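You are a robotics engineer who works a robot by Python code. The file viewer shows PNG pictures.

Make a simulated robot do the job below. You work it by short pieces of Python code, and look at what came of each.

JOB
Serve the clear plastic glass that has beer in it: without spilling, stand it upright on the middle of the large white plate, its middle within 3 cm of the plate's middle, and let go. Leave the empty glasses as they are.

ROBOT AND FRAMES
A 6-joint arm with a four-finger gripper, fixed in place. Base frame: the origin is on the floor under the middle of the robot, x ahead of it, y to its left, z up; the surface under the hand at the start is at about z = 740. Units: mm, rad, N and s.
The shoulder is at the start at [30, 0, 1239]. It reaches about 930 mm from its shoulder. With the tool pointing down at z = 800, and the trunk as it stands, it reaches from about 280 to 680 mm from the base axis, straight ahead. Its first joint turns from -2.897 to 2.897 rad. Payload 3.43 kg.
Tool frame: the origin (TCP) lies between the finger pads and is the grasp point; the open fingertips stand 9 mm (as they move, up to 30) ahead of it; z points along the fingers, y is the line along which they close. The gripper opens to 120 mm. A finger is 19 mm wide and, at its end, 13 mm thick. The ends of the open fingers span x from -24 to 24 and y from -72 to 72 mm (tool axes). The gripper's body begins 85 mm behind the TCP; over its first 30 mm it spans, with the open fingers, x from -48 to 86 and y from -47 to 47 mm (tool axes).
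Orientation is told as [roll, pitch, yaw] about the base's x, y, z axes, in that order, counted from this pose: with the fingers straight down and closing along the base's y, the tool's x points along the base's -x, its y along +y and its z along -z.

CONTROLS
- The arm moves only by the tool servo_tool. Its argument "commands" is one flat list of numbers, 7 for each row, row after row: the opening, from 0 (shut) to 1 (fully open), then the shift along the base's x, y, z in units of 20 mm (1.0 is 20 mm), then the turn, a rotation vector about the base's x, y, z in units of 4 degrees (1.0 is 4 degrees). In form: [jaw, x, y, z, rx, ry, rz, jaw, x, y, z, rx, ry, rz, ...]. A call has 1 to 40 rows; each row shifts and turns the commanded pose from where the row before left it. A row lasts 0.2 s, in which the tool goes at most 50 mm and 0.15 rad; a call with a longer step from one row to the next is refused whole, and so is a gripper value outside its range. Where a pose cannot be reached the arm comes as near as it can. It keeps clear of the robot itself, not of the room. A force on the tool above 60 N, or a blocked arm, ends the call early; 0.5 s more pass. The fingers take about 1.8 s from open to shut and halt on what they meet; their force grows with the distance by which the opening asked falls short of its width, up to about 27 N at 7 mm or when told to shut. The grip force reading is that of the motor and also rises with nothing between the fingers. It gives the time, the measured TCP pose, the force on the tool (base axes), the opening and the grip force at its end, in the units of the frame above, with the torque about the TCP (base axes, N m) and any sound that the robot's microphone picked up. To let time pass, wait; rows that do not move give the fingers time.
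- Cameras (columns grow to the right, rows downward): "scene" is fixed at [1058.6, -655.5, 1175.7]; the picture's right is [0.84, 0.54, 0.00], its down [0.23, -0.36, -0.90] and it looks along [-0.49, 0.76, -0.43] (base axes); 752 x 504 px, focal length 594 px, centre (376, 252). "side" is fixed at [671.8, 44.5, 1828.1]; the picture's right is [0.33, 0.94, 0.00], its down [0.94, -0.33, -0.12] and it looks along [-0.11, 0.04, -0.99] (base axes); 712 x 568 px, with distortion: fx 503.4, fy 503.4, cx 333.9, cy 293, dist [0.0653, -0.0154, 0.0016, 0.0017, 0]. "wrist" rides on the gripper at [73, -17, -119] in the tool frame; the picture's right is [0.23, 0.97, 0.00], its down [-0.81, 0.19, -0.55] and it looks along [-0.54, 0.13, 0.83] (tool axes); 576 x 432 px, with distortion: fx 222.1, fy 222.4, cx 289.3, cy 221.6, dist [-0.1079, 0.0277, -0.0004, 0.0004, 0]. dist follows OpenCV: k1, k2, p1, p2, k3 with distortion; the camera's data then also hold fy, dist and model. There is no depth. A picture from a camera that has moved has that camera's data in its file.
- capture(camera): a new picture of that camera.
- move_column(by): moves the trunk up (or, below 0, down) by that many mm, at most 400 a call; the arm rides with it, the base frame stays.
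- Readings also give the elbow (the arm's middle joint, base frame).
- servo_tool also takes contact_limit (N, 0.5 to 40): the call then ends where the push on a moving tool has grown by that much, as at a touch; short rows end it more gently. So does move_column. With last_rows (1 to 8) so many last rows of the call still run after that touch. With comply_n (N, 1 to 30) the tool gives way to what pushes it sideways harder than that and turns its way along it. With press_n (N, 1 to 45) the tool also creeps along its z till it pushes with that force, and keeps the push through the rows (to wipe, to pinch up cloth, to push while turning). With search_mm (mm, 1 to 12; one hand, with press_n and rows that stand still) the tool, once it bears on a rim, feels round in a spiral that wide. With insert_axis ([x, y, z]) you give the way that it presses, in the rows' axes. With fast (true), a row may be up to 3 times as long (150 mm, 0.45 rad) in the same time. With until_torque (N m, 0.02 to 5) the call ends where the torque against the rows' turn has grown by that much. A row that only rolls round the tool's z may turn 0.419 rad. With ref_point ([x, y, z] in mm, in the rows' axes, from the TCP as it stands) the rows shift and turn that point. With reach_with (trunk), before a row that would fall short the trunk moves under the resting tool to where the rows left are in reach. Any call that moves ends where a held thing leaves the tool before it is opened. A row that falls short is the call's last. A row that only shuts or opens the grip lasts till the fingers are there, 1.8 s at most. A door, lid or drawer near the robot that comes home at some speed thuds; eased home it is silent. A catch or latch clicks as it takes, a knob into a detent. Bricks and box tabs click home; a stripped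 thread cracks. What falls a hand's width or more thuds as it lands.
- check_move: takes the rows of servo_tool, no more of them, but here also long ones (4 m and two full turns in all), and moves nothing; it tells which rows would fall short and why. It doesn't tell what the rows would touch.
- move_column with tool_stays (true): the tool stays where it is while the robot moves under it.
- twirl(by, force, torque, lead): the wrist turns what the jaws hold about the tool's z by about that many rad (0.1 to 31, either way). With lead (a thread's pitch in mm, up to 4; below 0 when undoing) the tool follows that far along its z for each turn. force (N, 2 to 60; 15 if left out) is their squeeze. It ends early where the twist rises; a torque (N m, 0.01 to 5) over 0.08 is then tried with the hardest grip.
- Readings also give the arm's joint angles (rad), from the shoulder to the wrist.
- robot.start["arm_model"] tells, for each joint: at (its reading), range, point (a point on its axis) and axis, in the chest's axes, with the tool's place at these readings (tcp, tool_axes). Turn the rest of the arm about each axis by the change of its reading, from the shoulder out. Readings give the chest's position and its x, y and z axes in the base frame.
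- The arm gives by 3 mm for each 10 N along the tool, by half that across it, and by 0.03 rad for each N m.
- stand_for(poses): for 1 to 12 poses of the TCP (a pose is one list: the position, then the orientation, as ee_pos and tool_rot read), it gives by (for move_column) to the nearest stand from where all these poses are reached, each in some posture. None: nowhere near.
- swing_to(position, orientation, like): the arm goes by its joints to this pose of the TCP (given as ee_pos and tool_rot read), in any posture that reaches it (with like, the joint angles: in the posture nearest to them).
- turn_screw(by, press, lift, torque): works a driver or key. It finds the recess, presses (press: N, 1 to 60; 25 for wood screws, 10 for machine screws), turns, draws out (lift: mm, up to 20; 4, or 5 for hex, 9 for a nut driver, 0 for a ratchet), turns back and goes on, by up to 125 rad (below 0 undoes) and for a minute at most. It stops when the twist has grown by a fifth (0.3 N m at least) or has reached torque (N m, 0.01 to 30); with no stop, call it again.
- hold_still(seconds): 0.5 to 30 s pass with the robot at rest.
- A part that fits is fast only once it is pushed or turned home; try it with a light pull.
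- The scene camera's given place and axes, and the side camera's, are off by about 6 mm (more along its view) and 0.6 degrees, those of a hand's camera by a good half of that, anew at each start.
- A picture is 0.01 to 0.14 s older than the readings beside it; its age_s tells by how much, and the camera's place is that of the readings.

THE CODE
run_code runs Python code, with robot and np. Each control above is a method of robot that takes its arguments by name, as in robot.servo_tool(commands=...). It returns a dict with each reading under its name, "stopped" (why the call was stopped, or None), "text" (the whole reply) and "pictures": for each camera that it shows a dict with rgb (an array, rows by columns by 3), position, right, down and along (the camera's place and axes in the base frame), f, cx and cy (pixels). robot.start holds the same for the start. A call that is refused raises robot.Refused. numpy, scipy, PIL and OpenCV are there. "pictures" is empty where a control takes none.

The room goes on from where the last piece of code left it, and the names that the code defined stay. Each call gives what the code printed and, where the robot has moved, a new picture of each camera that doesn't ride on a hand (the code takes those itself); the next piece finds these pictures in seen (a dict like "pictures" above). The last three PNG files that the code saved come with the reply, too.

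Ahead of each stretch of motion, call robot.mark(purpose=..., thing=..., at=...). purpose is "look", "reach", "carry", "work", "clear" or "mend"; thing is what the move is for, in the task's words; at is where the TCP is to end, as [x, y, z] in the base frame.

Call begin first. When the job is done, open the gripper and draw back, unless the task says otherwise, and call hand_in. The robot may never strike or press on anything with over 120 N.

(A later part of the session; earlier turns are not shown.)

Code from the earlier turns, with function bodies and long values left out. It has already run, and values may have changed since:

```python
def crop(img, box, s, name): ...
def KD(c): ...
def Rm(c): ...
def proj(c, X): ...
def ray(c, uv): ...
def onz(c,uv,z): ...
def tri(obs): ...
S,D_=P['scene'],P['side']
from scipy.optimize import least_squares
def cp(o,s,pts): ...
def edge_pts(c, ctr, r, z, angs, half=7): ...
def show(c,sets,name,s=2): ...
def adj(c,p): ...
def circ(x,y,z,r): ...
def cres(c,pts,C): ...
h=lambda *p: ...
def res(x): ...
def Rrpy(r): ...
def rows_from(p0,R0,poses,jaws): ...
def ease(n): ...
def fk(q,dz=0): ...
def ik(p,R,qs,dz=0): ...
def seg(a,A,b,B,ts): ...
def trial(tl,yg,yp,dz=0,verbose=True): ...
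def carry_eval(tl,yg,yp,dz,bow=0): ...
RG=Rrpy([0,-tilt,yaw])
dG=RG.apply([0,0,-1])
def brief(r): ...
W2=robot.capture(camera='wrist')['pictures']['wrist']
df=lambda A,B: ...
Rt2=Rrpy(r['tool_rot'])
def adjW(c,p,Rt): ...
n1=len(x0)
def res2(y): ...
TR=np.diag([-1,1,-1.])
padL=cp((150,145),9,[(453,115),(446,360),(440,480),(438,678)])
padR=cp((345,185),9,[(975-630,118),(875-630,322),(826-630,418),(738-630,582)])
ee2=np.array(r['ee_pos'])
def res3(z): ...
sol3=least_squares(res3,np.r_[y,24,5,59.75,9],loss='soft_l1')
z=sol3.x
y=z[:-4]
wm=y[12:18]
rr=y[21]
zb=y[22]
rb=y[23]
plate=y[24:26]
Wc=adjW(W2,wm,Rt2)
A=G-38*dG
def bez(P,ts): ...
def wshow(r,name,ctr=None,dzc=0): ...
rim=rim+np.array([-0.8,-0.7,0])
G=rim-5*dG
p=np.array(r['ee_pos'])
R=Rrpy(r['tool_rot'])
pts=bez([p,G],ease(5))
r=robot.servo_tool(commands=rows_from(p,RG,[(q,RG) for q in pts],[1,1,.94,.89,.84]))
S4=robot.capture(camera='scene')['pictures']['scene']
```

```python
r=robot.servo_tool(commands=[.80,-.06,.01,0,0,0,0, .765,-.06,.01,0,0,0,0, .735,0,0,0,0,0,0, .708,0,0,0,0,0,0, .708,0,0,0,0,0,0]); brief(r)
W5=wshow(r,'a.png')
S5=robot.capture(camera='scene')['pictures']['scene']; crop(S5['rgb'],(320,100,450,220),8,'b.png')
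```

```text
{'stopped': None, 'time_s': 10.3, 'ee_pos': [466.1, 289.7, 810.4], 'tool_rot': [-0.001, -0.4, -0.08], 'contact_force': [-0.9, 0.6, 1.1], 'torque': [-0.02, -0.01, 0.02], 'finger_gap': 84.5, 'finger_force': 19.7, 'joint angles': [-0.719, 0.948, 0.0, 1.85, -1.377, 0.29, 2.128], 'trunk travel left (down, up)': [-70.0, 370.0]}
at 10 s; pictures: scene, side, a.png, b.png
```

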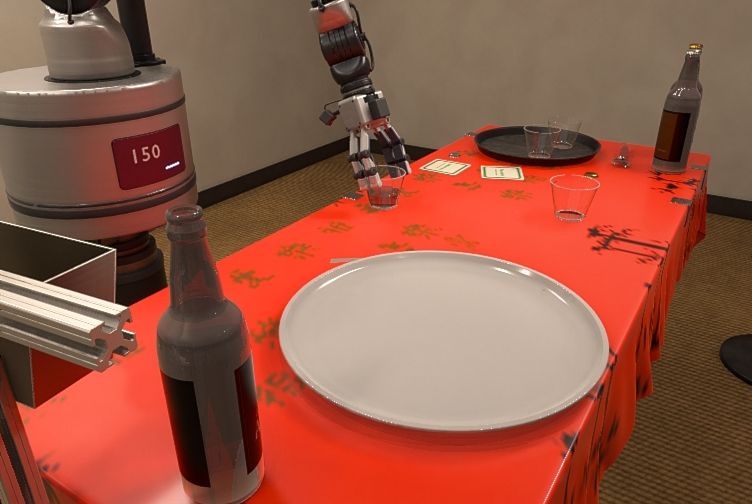

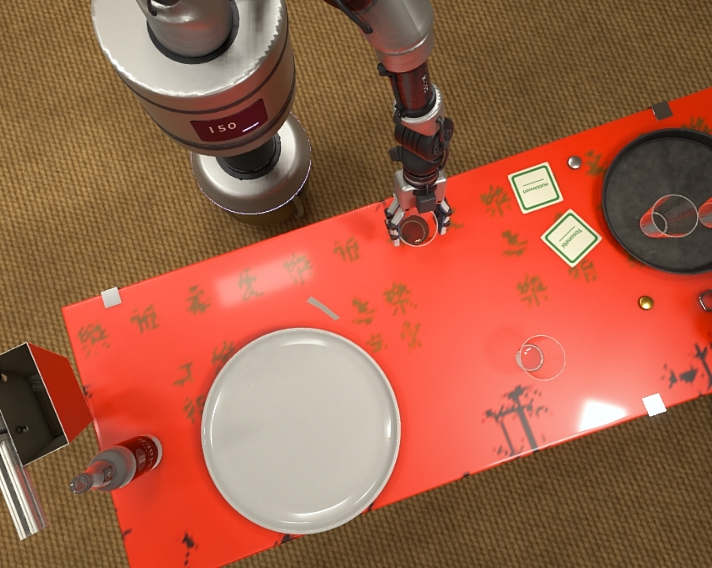

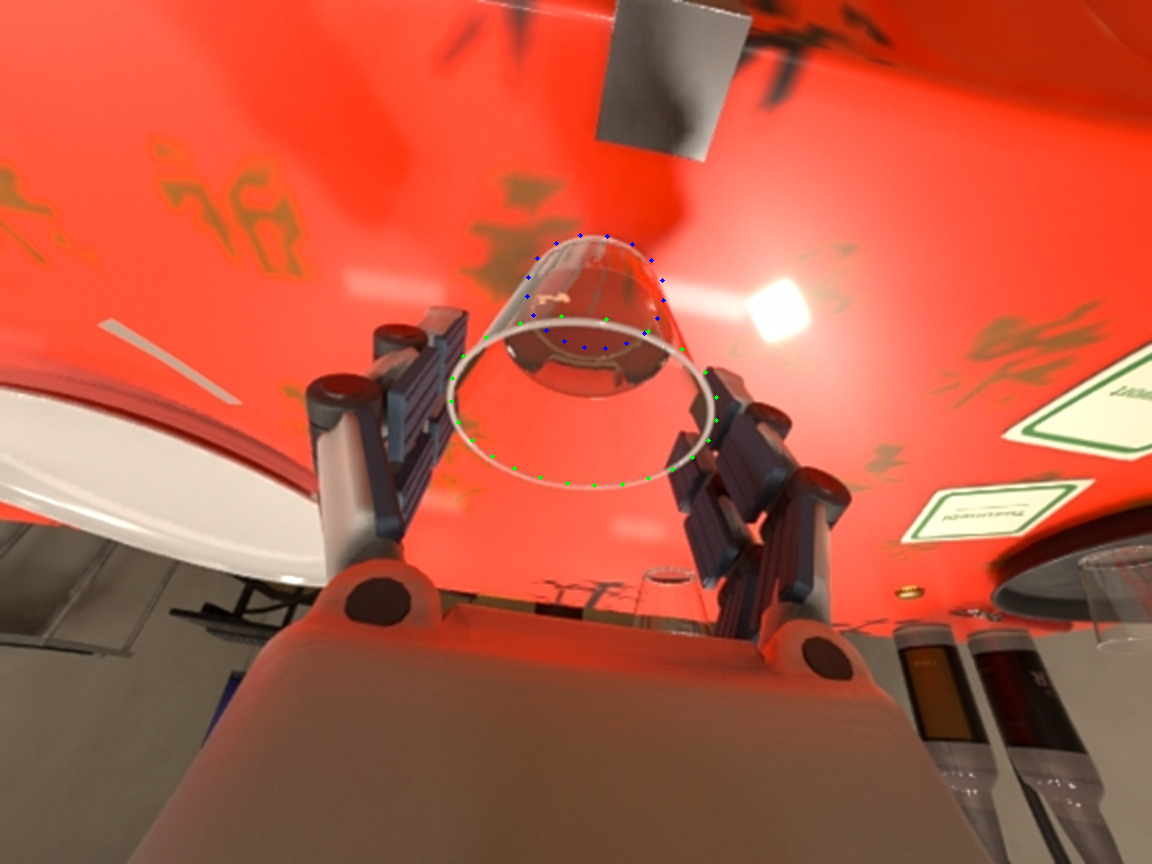

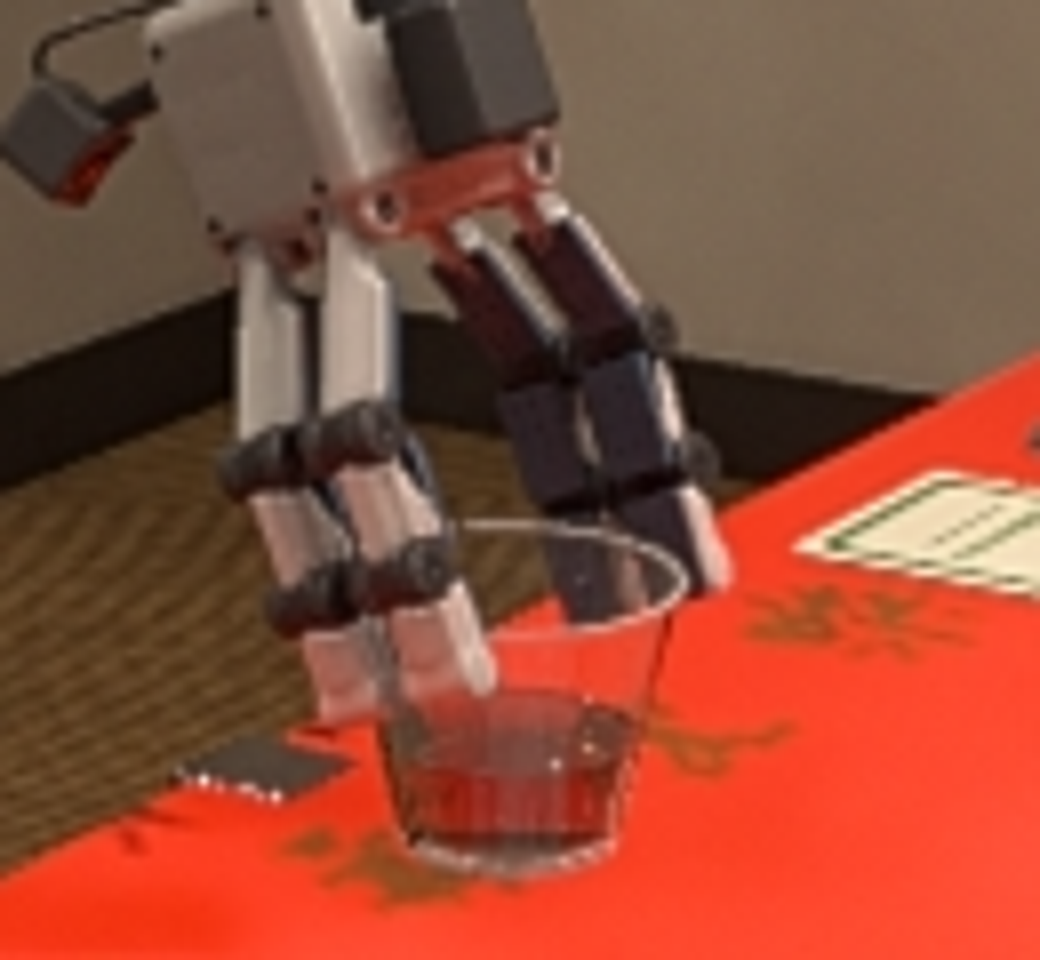

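```python
J=.708
pg=np.array(r['ee_pos']); Rg=Rrpy(r['tool_rot'])
off=np.array([467.0,289.6,807.0])-pg   # rim middle from the TCP
PL=np.r_[plate-off[:2],pg[2]+8]
robot.mark(purpose='carry',thing='the clear plastic glass with beer',at=[float(v) for v in PL])
pts=bez([pg,pg+[0,0,35],pg+[8,-2,55]],ease(6))
r=robot.servo_tool(commands=rows_from(pg,RG,[(q,RG) for q in pts],J)); brief(r); print(off,PL)
W6=wshow(r,'a.png',np.array(r['ee_pos'])+off)
S6=robot.capture(camera='scene')['pictures']['scene']; crop(S6['rgb'],(320,100,450,220),8,'b.png')
p=np.array(r['ee_pos']); E=PL+[0,0,25]
ctrl=[p,p+[170,-45,8],E+[-30,110,30],E]
n=18; t=np.arange(1,n+1)/n; path=bez(ctrl,ease(n))
q=np.array(r['joint angles']); Q=[q]
for a in path:
    q,e=ik(a,RG,q,-80); Q.append(q); print(a,q)
cmd=rows_from(p,RG,[(a,RG) for a in path],J)
print(np.linalg.norm(np.array(cmd).reshape(-1,7)[:,1:4],axis=1)*20)
print(robot.check_move(commands=cmd+[J,0,0,-1.8,0,0,0])['text'])
```

```text
{'stopped': 'stopped in row 2: the held thing left the tool; the commanded pose is now the measured one', 'time_s': 11.1, 'ee_pos': [465.9, 289.5, 810.4], 'tool_rot': [-0.003, -0.4, -0.079], 'contact_force': [1.9, -0.3, 0.1], 'torque': [-0.04, 0.0, -0.02], 'finger_gap': 86.4, 'finger_force': 1.1, 'joint angles': [-0.721, 0.948, 0.0, 1.852, -1.375, 0.29, 2.124], 'trunk travel left (down, up)': [-70.0, 370.0]}
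[ 0.9 -0.1 -3.4] [777.54 -71.03 818.4 ]
[469.76 288.45 810.59] [-0.72  0.95  0.    1.85 -1.38  0.29  2.14]
[481.12 285.   811.25] [-0.69  0.96  0.    1.82 -1.34  0.29  2.07]
[499.27 278.37 812.6 ] [-0.66  0.97  0.    1.79 -1.26  0.28  1.96]
[523.13 267.53 814.93] [-0.61  0.98  0.    1.74 -1.16  0.28  1.8 ]
[551.27 251.48 818.43] [-0.55  0.99  0.    1.68 -1.03  0.27  1.62]
[582.09 229.65 823.15] [-0.48  1.01  0.    1.61 -0.88  0.28  1.4 ]
[613.91 202.08 828.86] [-0.41  1.02  0.    1.54 -0.72  0.29  1.16]
[645.09 169.57 835.08] [-0.33  1.04  0.    1.46 -0.55  0.31  0.92]
[674.22 133.61 841.15] [-0.26  1.07  0.    1.38 -0.4   0.34  0.7 ]
[700.19  96.18 846.36] [-0.18  1.1   0.    1.29 -0.28  0.38  0.51]
[722.25  59.44 850.11] [-0.11  1.13  0.    1.19 -0.19  0.43  0.36]
[740.1   25.38 852.02] [-0.06  1.17  0.    1.1  -0.12  0.48  0.24]
[753.79  -4.4  852.09] [-0.01  1.21  0.    1.01 -0.07  0.52  0.15]
[763.7  -28.91 850.65] [ 0.03  1.25  0.    0.93 -0.04  0.56  0.09]
[770.42 -47.71 848.32] [ 0.06  1.29  0.    0.86 -0.02  0.6   0.04]
[774.61 -60.82 845.89] [ 0.08  1.31  0.    0.8  -0.01  0.62  0.01]
[776.85 -68.5  844.07] [ 0.09  1.33  0.    0.77  0.    0.64 -0.01]
[777.54 -71.03 843.4 ] [ 0.09  1.34  0.    0.76  0.    0.64 -0.01]
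[ 4.01 11.88 19.37 26.31 32.59 38.06 42.48 45.48 46.67 45.85 43.02 38.5  32.78 26.48 20.1  13.98  8.2   2.7 ]
every row is in reach
at 11 s; pictures: scene, side, a.png, b.png
```

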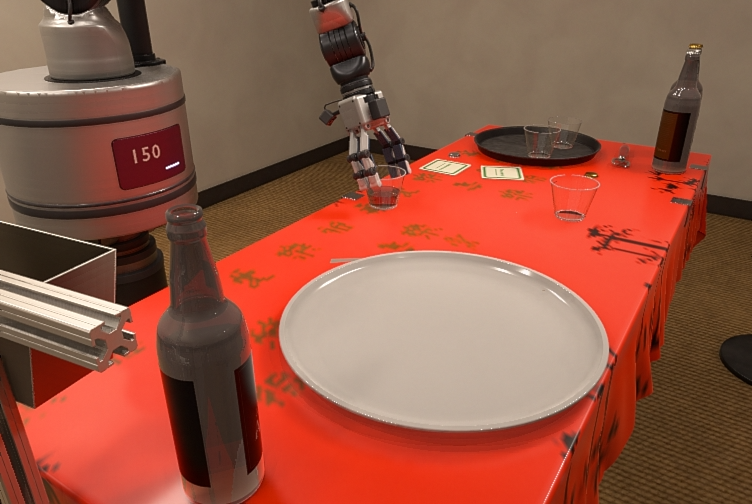

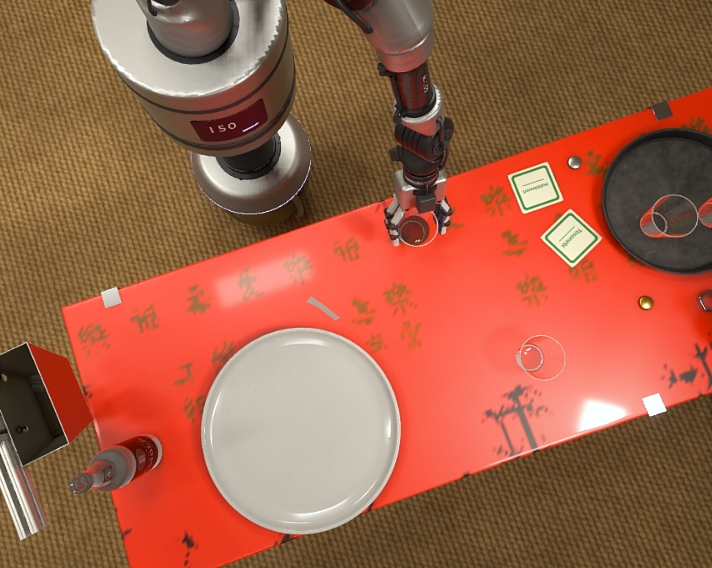

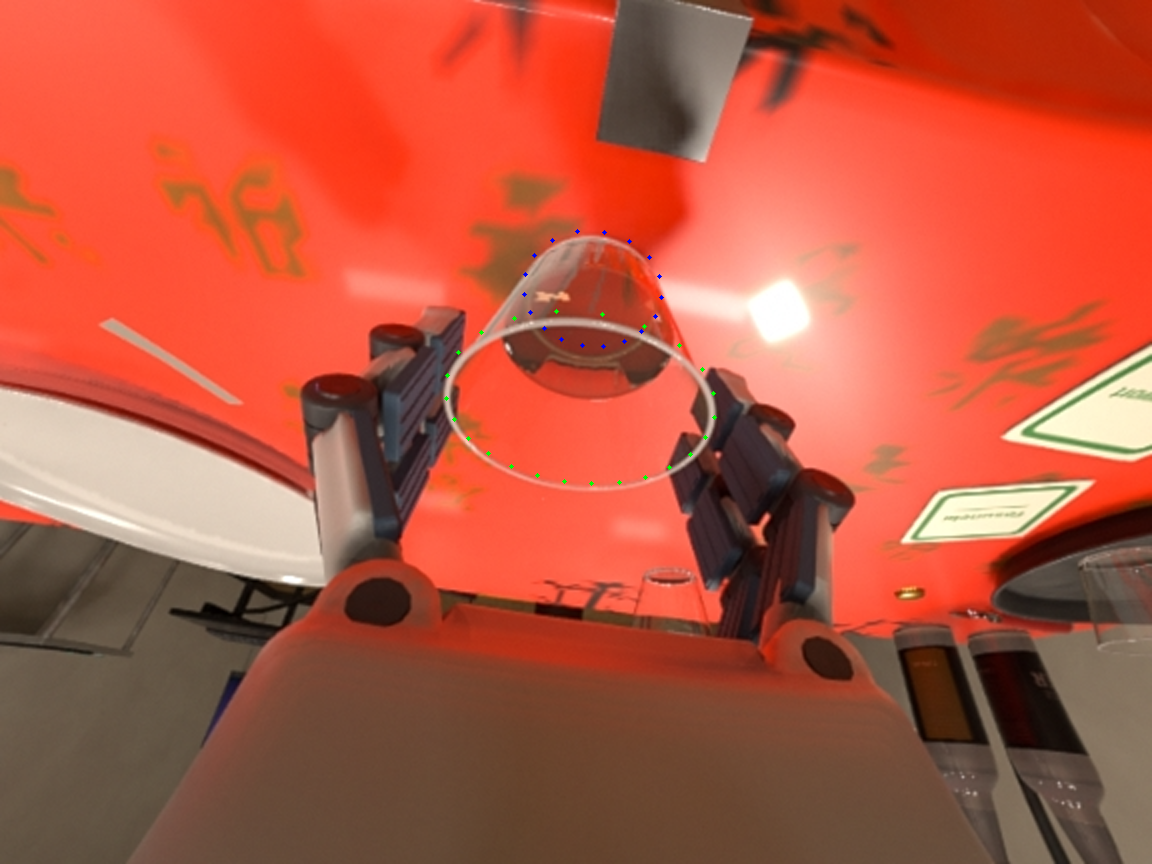

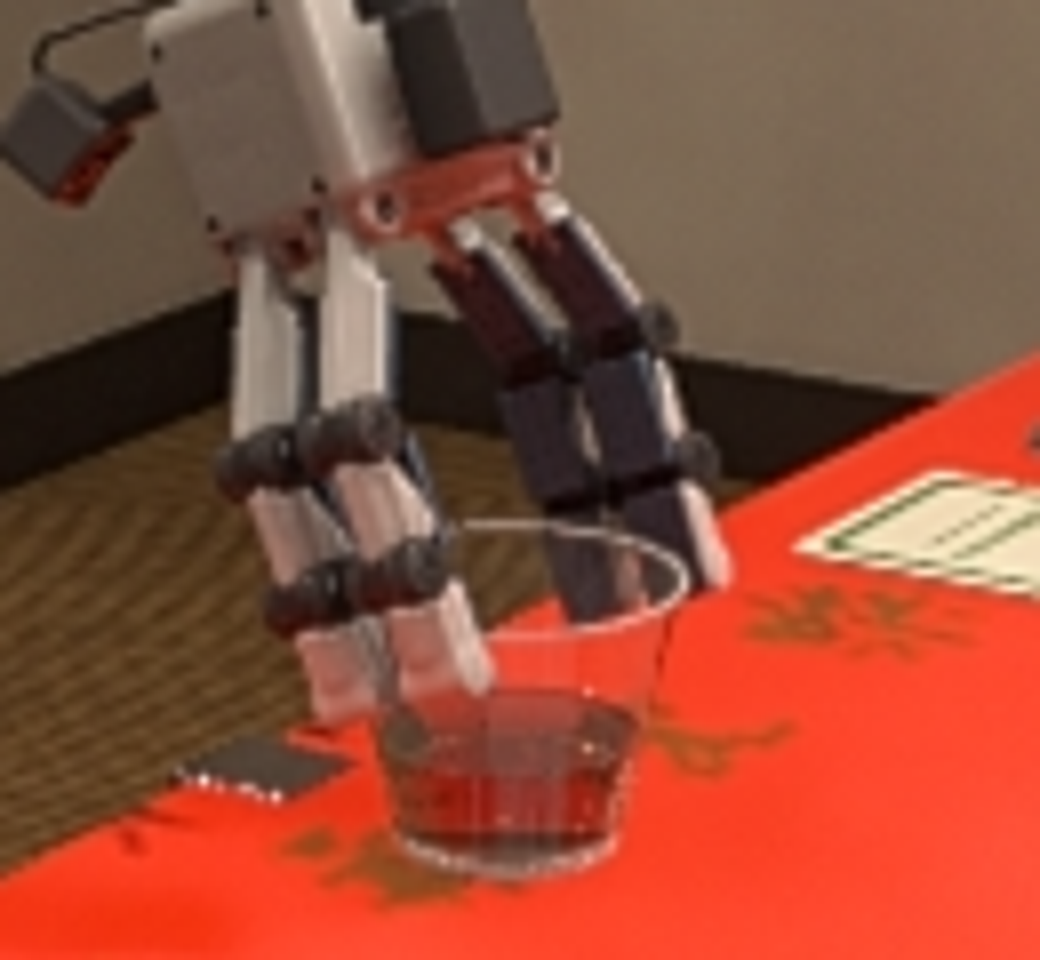

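```python
robot.mark(purpose='mend',thing='the clear plastic glass with beer',at=[float(v) for v in r['ee_pos']])
J=.678
r=robot.servo_tool(commands=[J,0,0,0,0,0,0]*3); brief(r)
W5=wshow(r,'a.png',np.array(r['ee_pos'])+off)
S5=robot.capture(camera='scene')['pictures']['scene']; crop(S5['rgb'],(320,100,450,220),8,'b.png')
```

```text
{'stopped': None, 'time_s': 12.0, 'ee_pos': [465.8, 289.5, 810.9], 'tool_rot': [-0.003, -0.4, -0.079], 'contact_force': [0.9, 0.3, 1.9], 'torque': [-0.01, 0.0, 0.03], 'finger_gap': 84.5, 'finger_force': 9.8, 'joint angles': [-0.721, 0.948, 0.0, 1.852, -1.374, 0.291, 2.124], 'trunk travel left (down, up)': [-70.0, 370.0]}
at 12 s; pictures: scene, side, a.png, b.png
```

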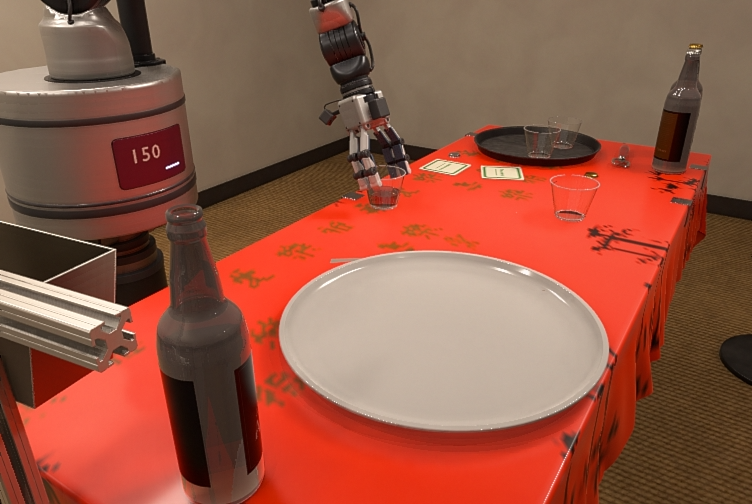

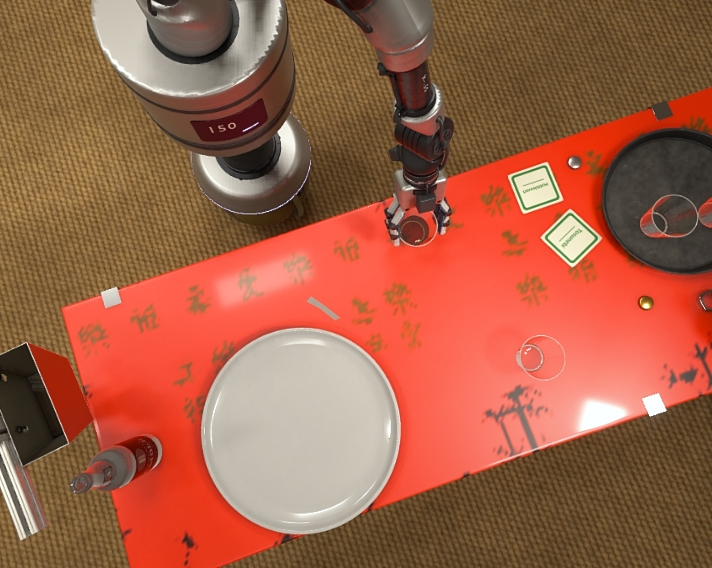

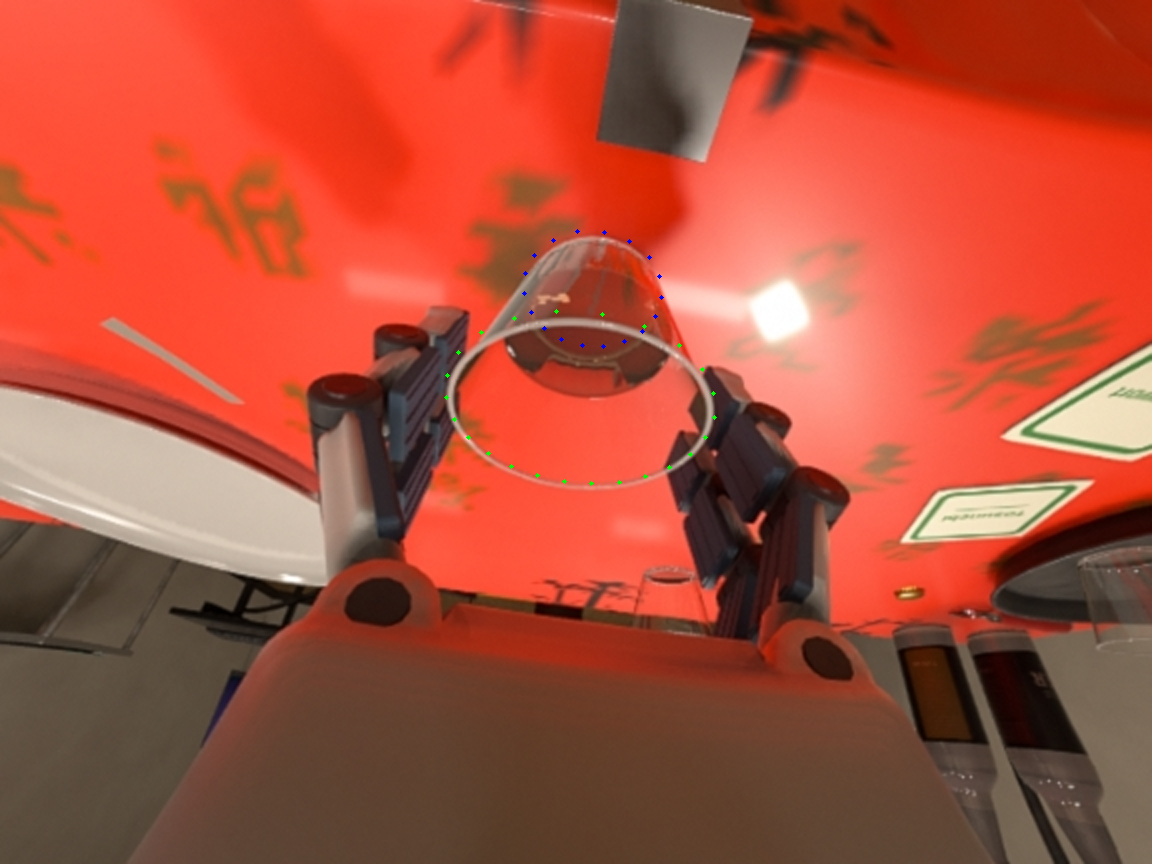

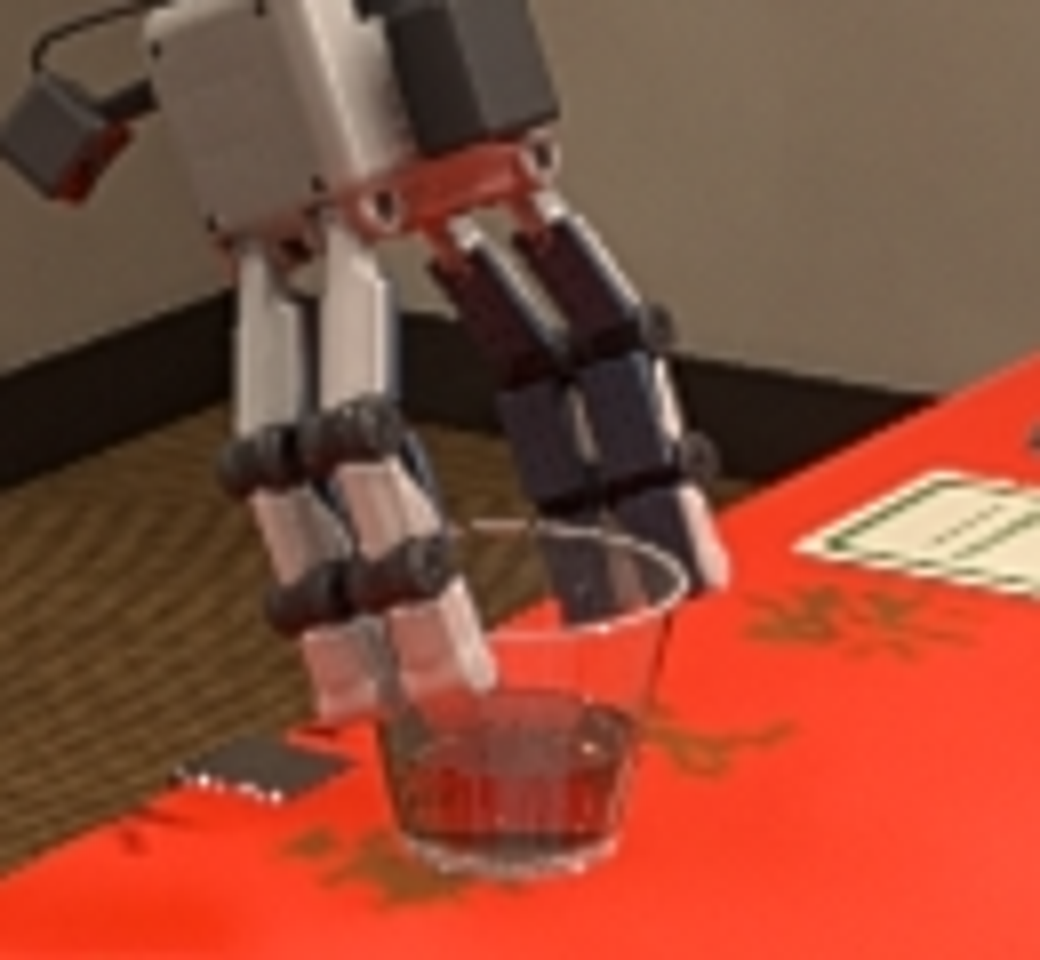

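```python
pg=np.array(r['ee_pos']); off=np.array([469.3,290.3,807.0])-pg
PL=np.r_[plate-off[:2],pg[2]+8]
robot.mark(purpose='carry',thing='the clear plastic glass with beer',at=[float(v) for v in PL])
pts=bez([pg,pg+[0,0,35],pg+[8,-2,55]],ease(6))
r=robot.servo_tool(commands=rows_from(pg,RG,[(q,RG) for q in pts],J)); brief(r); print(off,PL)
W6=wshow(r,'a.png',np.array(r['ee_pos'])+off)
S6=robot.capture(camera='scene')['pictures']['scene']; crop(S6['rgb'],(320,100,450,220),8,'b.png')
```

```text
{'stopped': None, 'time_s': 13.6, 'ee_pos': [474.0, 288.8, 866.0], 'tool_rot': [-0.003, -0.399, -0.079], 'contact_force': [0.1, 0.5, -1.2], 'torque': [-0.02, -0.01, 0.0], 'finger_gap': 84.5, 'finger_force': 10.6, 'joint angles': [-0.707, 0.822, 0.0, 1.873, -1.066, 0.321, 1.789], 'trunk travel left (down, up)': [-70.0, 370.0]}
[ 3.5  0.8 -3.9] [774.94 -71.93 818.9 ]
at 14 s; pictures: scene, side, a.png, b.png
```

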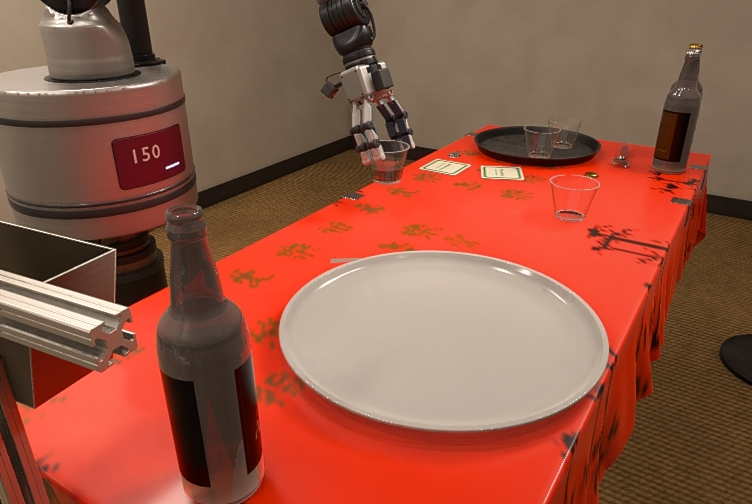

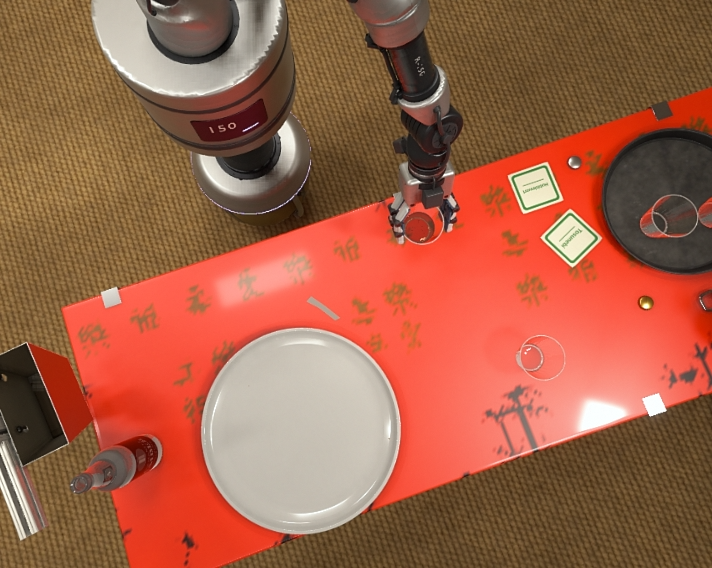

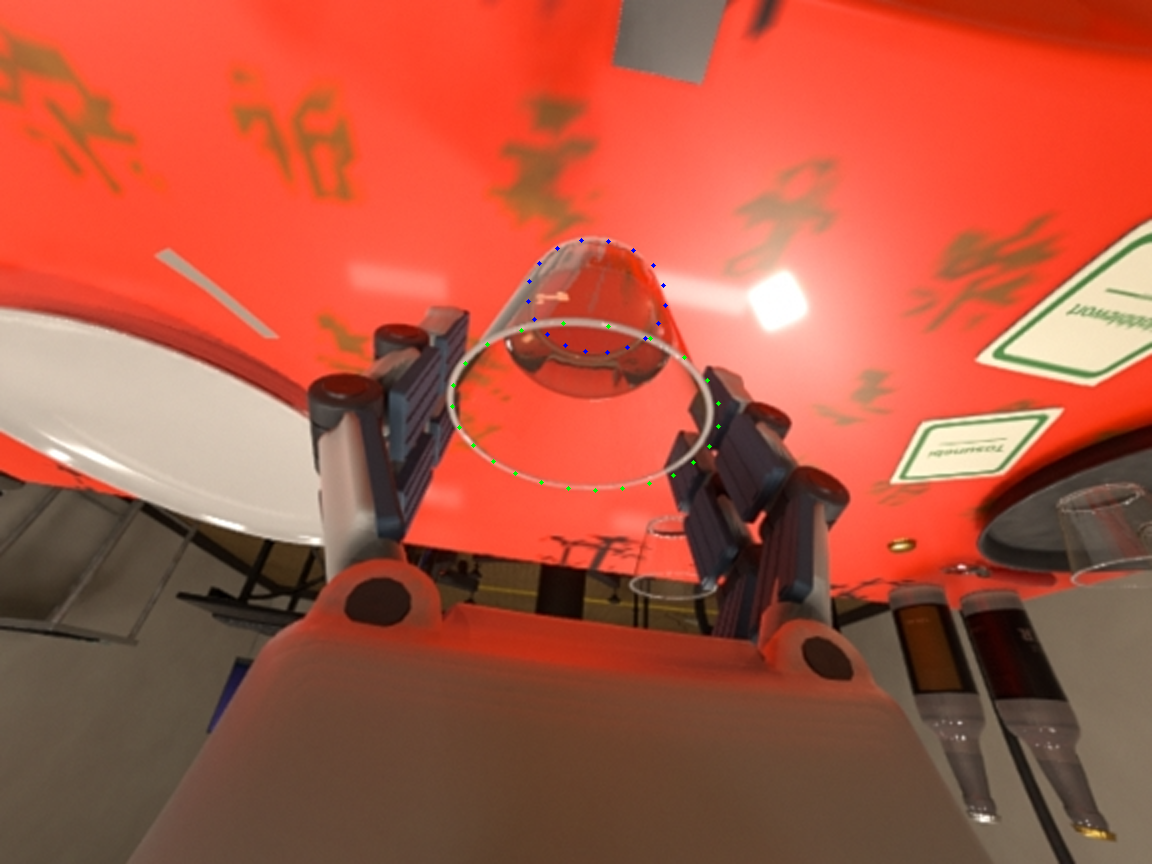

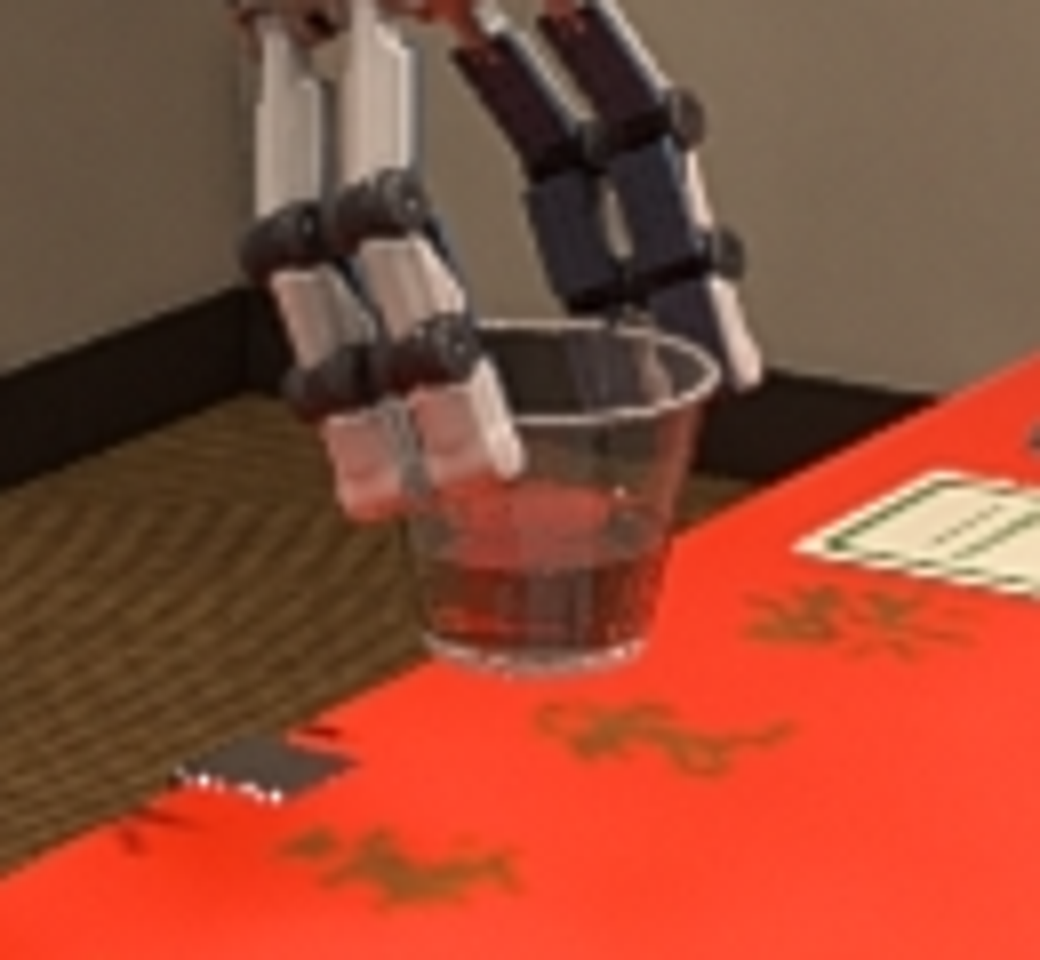

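```python
off=np.array([2.5,0,-3.9]); PL=np.r_[plate-off[:2],pg[2]+8]
p=np.array(r['ee_pos']); E=np.r_[PL[:2],846]
n=20; path=bez([p,p+[150,-50,8],E+[-30,100,28],E],ease(n))
cmd=rows_from(p,RG,[(a,RG) for a in path],J)
c=robot.check_move(commands=cmd); print(c['text'])
if 'every row' in c['text']:
    r=robot.servo_tool(commands=cmd); brief(r); print(E)
    W7=wshow(r,'a.png',np.array(r['ee_pos'])+off)
    S7=robot.capture(camera='scene')['pictures']['scene']; crop(S7['rgb'],(350,190,530,360),6,'b.png')
```

```text
every row is in reach
{'stopped': None, 'time_s': 18.0, 'ee_pos': [775.3, -71.9, 846.8], 'tool_rot': [-0.003, -0.4, -0.079], 'contact_force': [-0.7, -0.5, -1.1], 'torque': [0.03, -0.03, 0.04], 'finger_gap': 84.5, 'finger_force': 9.6, 'joint angles': [0.096, 1.332, 0.0, 0.763, 0.007, 0.648, -0.021], 'trunk travel left (down, up)': [-70.0, 370.0]}
[775.94 -71.13 846.  ]
at 18 s; pictures: scene, side, a.png, b.png
```

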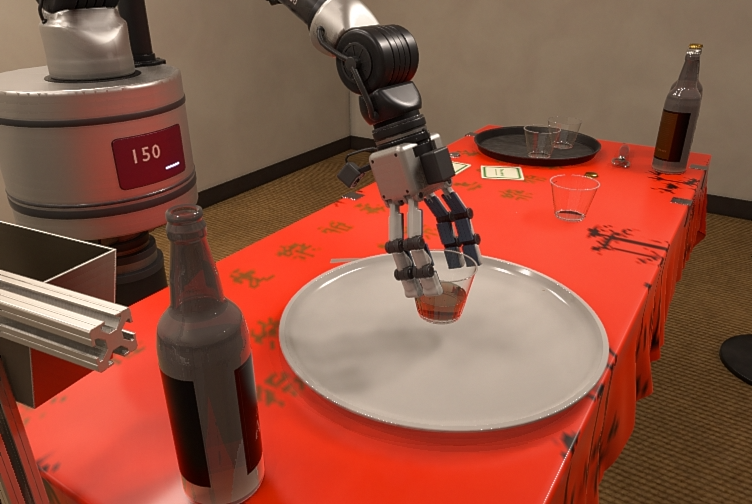

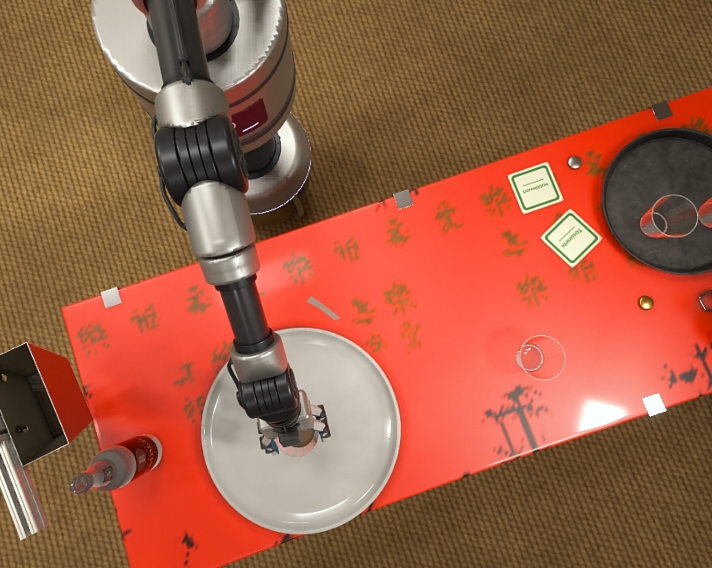

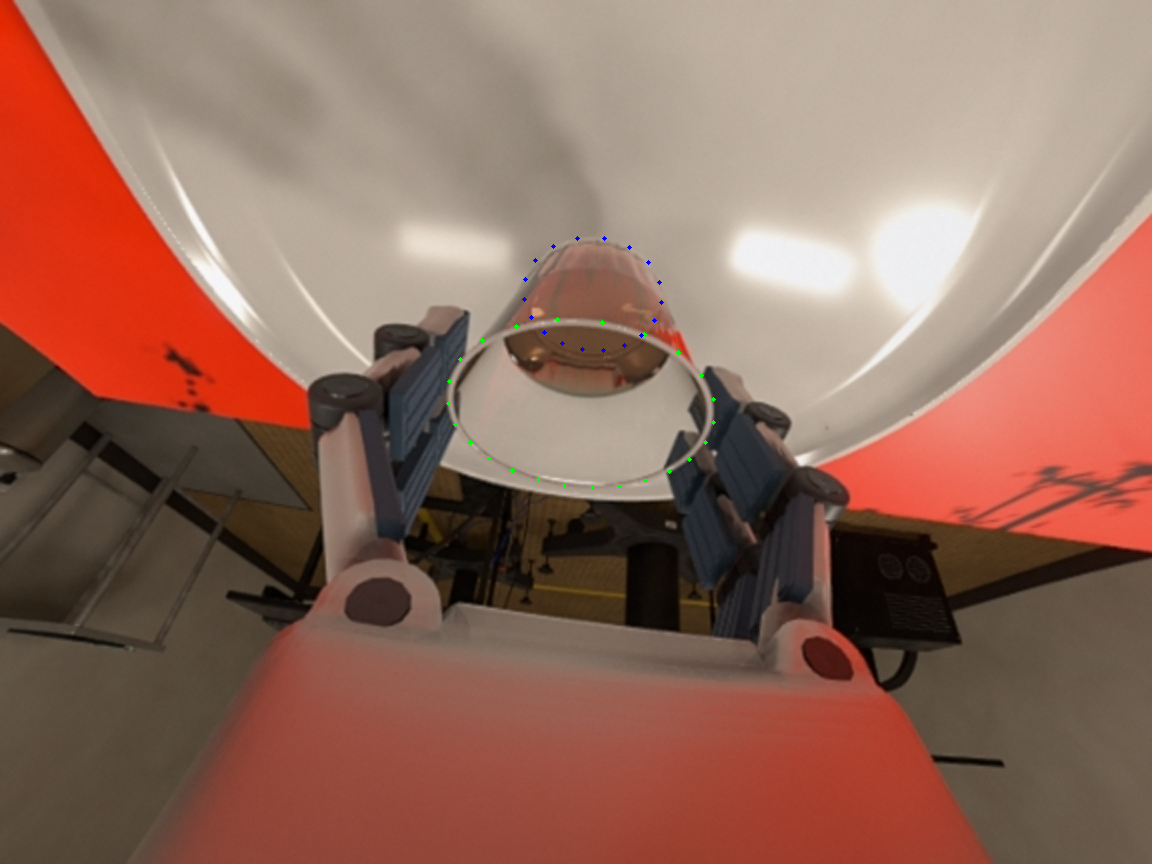

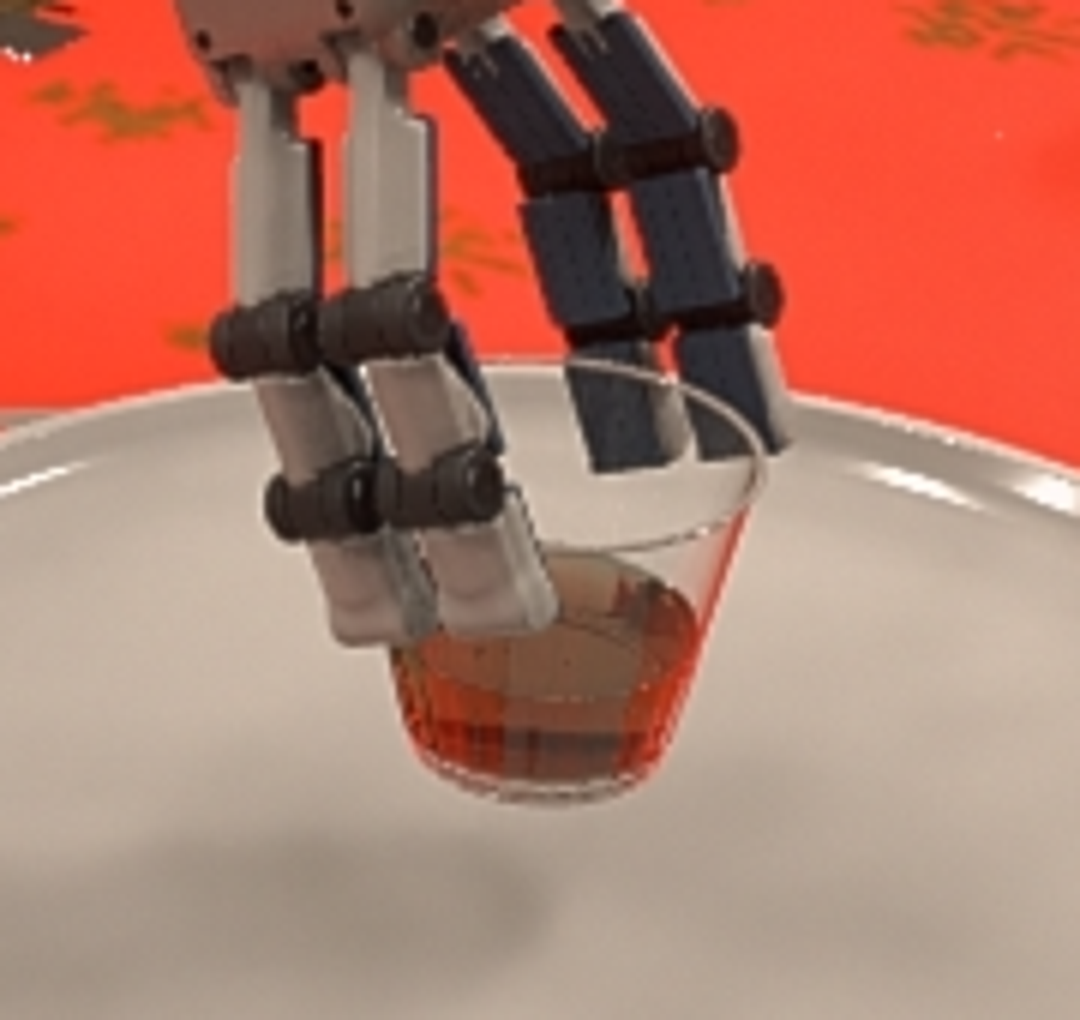

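```python
cmd=[]
for i,dz in enumerate([3,5,5,4,3]+[2]*9): cmd+=[J,0.01*(i<3),0.01*(i<3),-dz/20,0,0,0]
r=robot.servo_tool(commands=cmd,contact_limit=3); brief(r)
W8=wshow(r,'a.png',np.array(r['ee_pos'])+off)
S8=robot.capture(camera='scene')['pictures']['scene']; crop(S8['rgb'],(350,190,530,360),6,'b.png')
```

```text
{'stopped': "stopped in row 12: the force on the tool changed by as much as was asked; the commanded pose now lies on the row's line, as far along as the tool got", 'time_s': 20.8, 'ee_pos': [777.9, -71.2, 816.8], 'tool_rot': [-0.003, -0.4, -0.079], 'contact_force': [0.3, 0.2, 0.3], 'torque': [-0.04, 0.03, 0.01], 'finger_gap': 84.5, 'finger_force': 10.5, 'joint angles': [0.096, 1.403, 0.0, 0.703, 0.005, 0.635, -0.019], 'trunk travel left (down, up)': [-70.0, 370.0]}
at 21 s; pictures: scene, side, a.png, b.png
```

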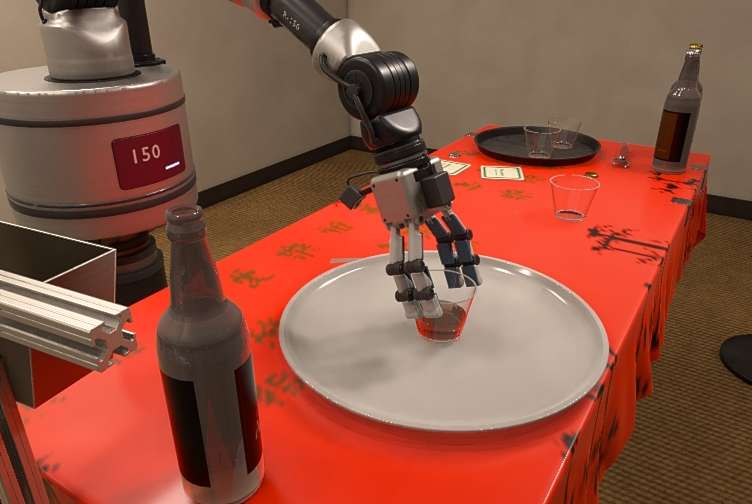

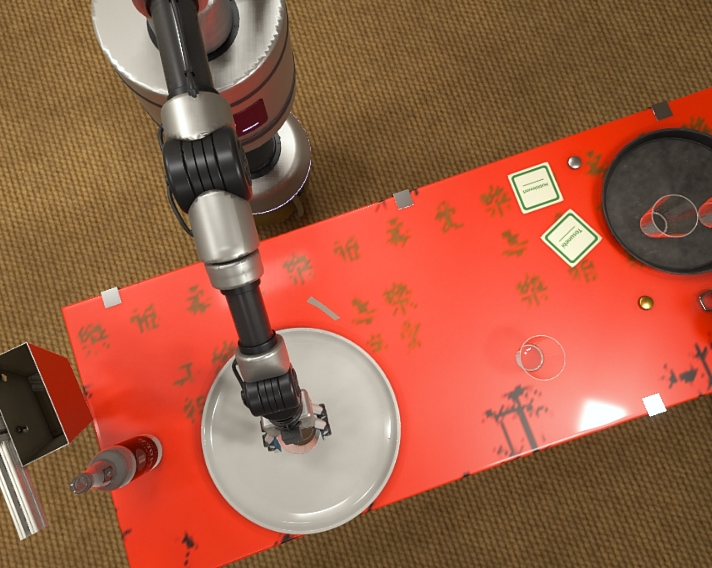

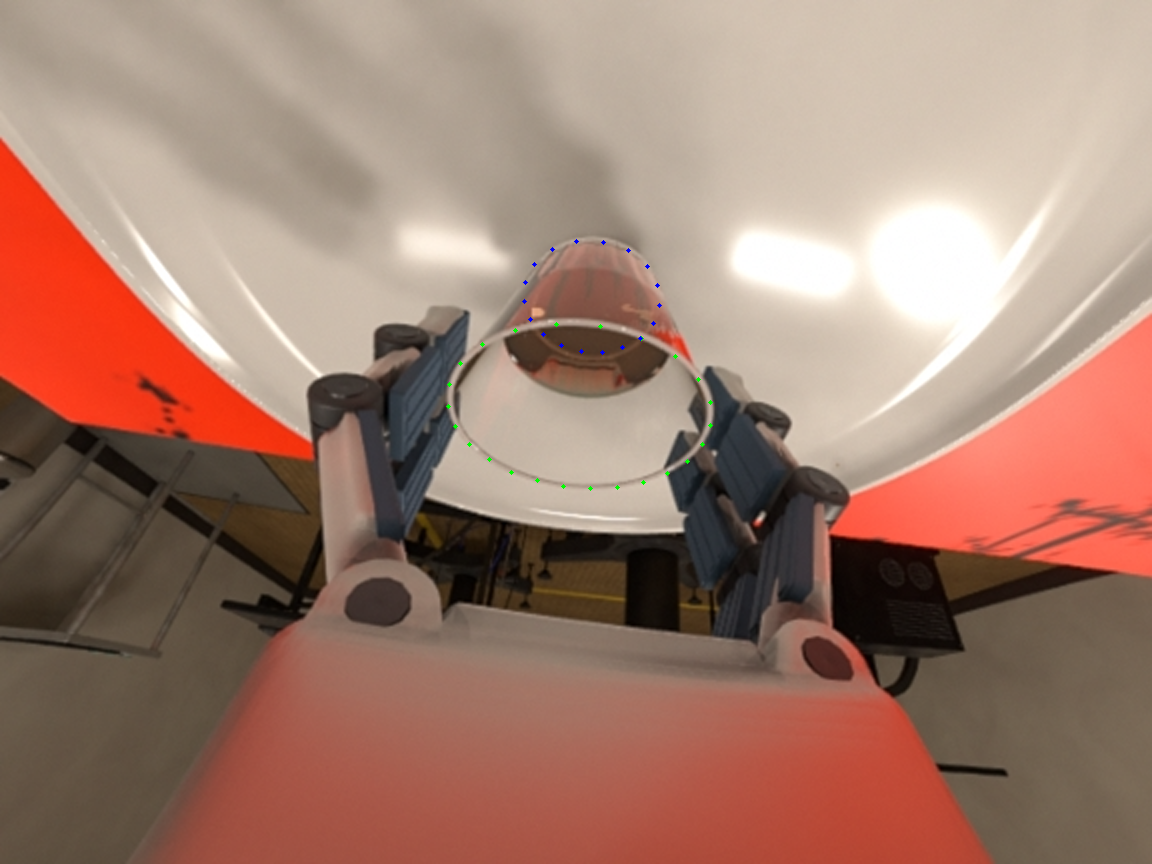

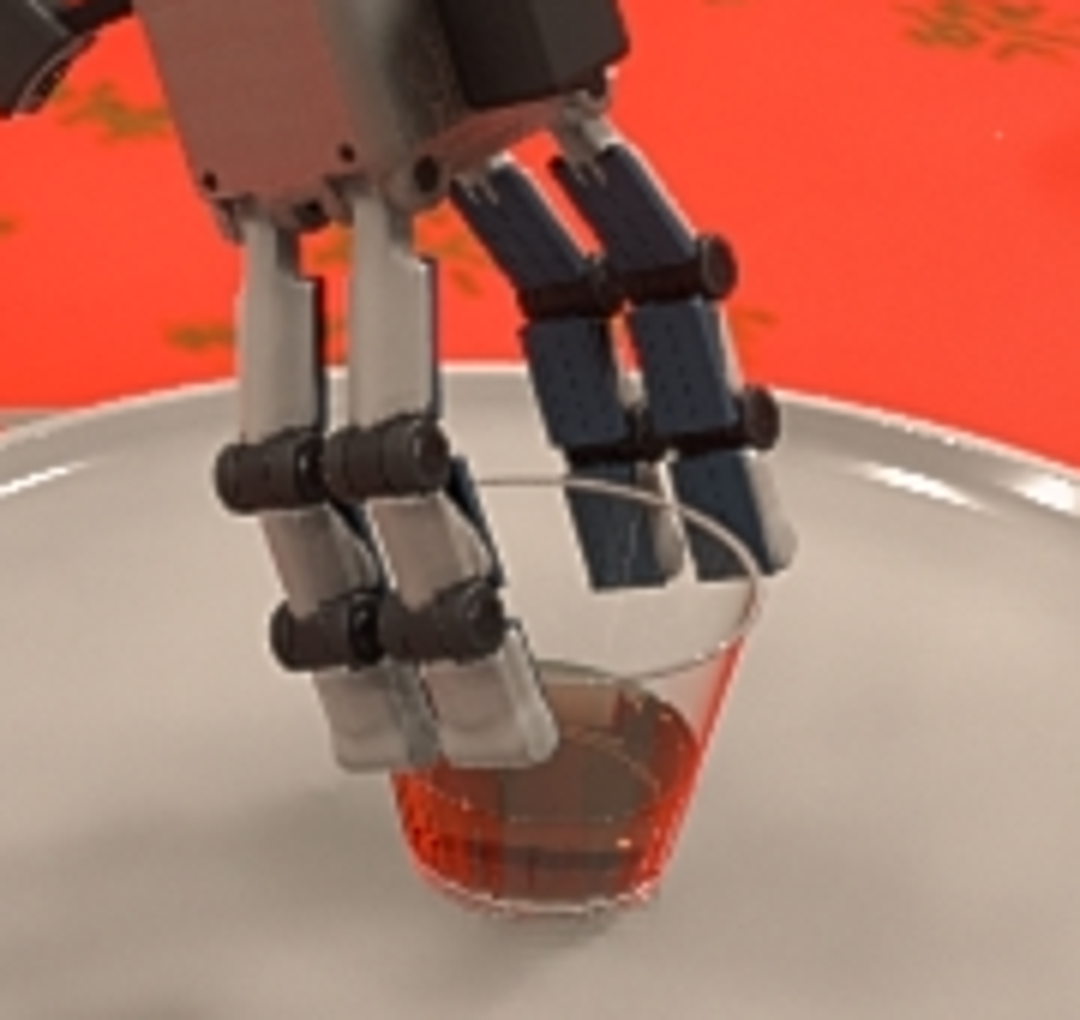

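```python
r=robot.hold_still(seconds=0.6); brief(r)
```

```text
{'stopped': None, 'time_s': 21.4, 'ee_pos': [777.9, -71.2, 816.8], 'tool_rot': [-0.003, -0.4, -0.079], 'contact_force': [-0.5, -0.5, -0.1], 'torque': [-0.02, -0.03, 0.0], 'finger_gap': 84.5, 'finger_force': 10.2, 'joint angles': [0.096, 1.403, 0.0, 0.703, 0.005, 0.635, -0.019], 'trunk travel left (down, up)': [-70.0, 370.0]}
at 21 s; pictures: scene, side
```

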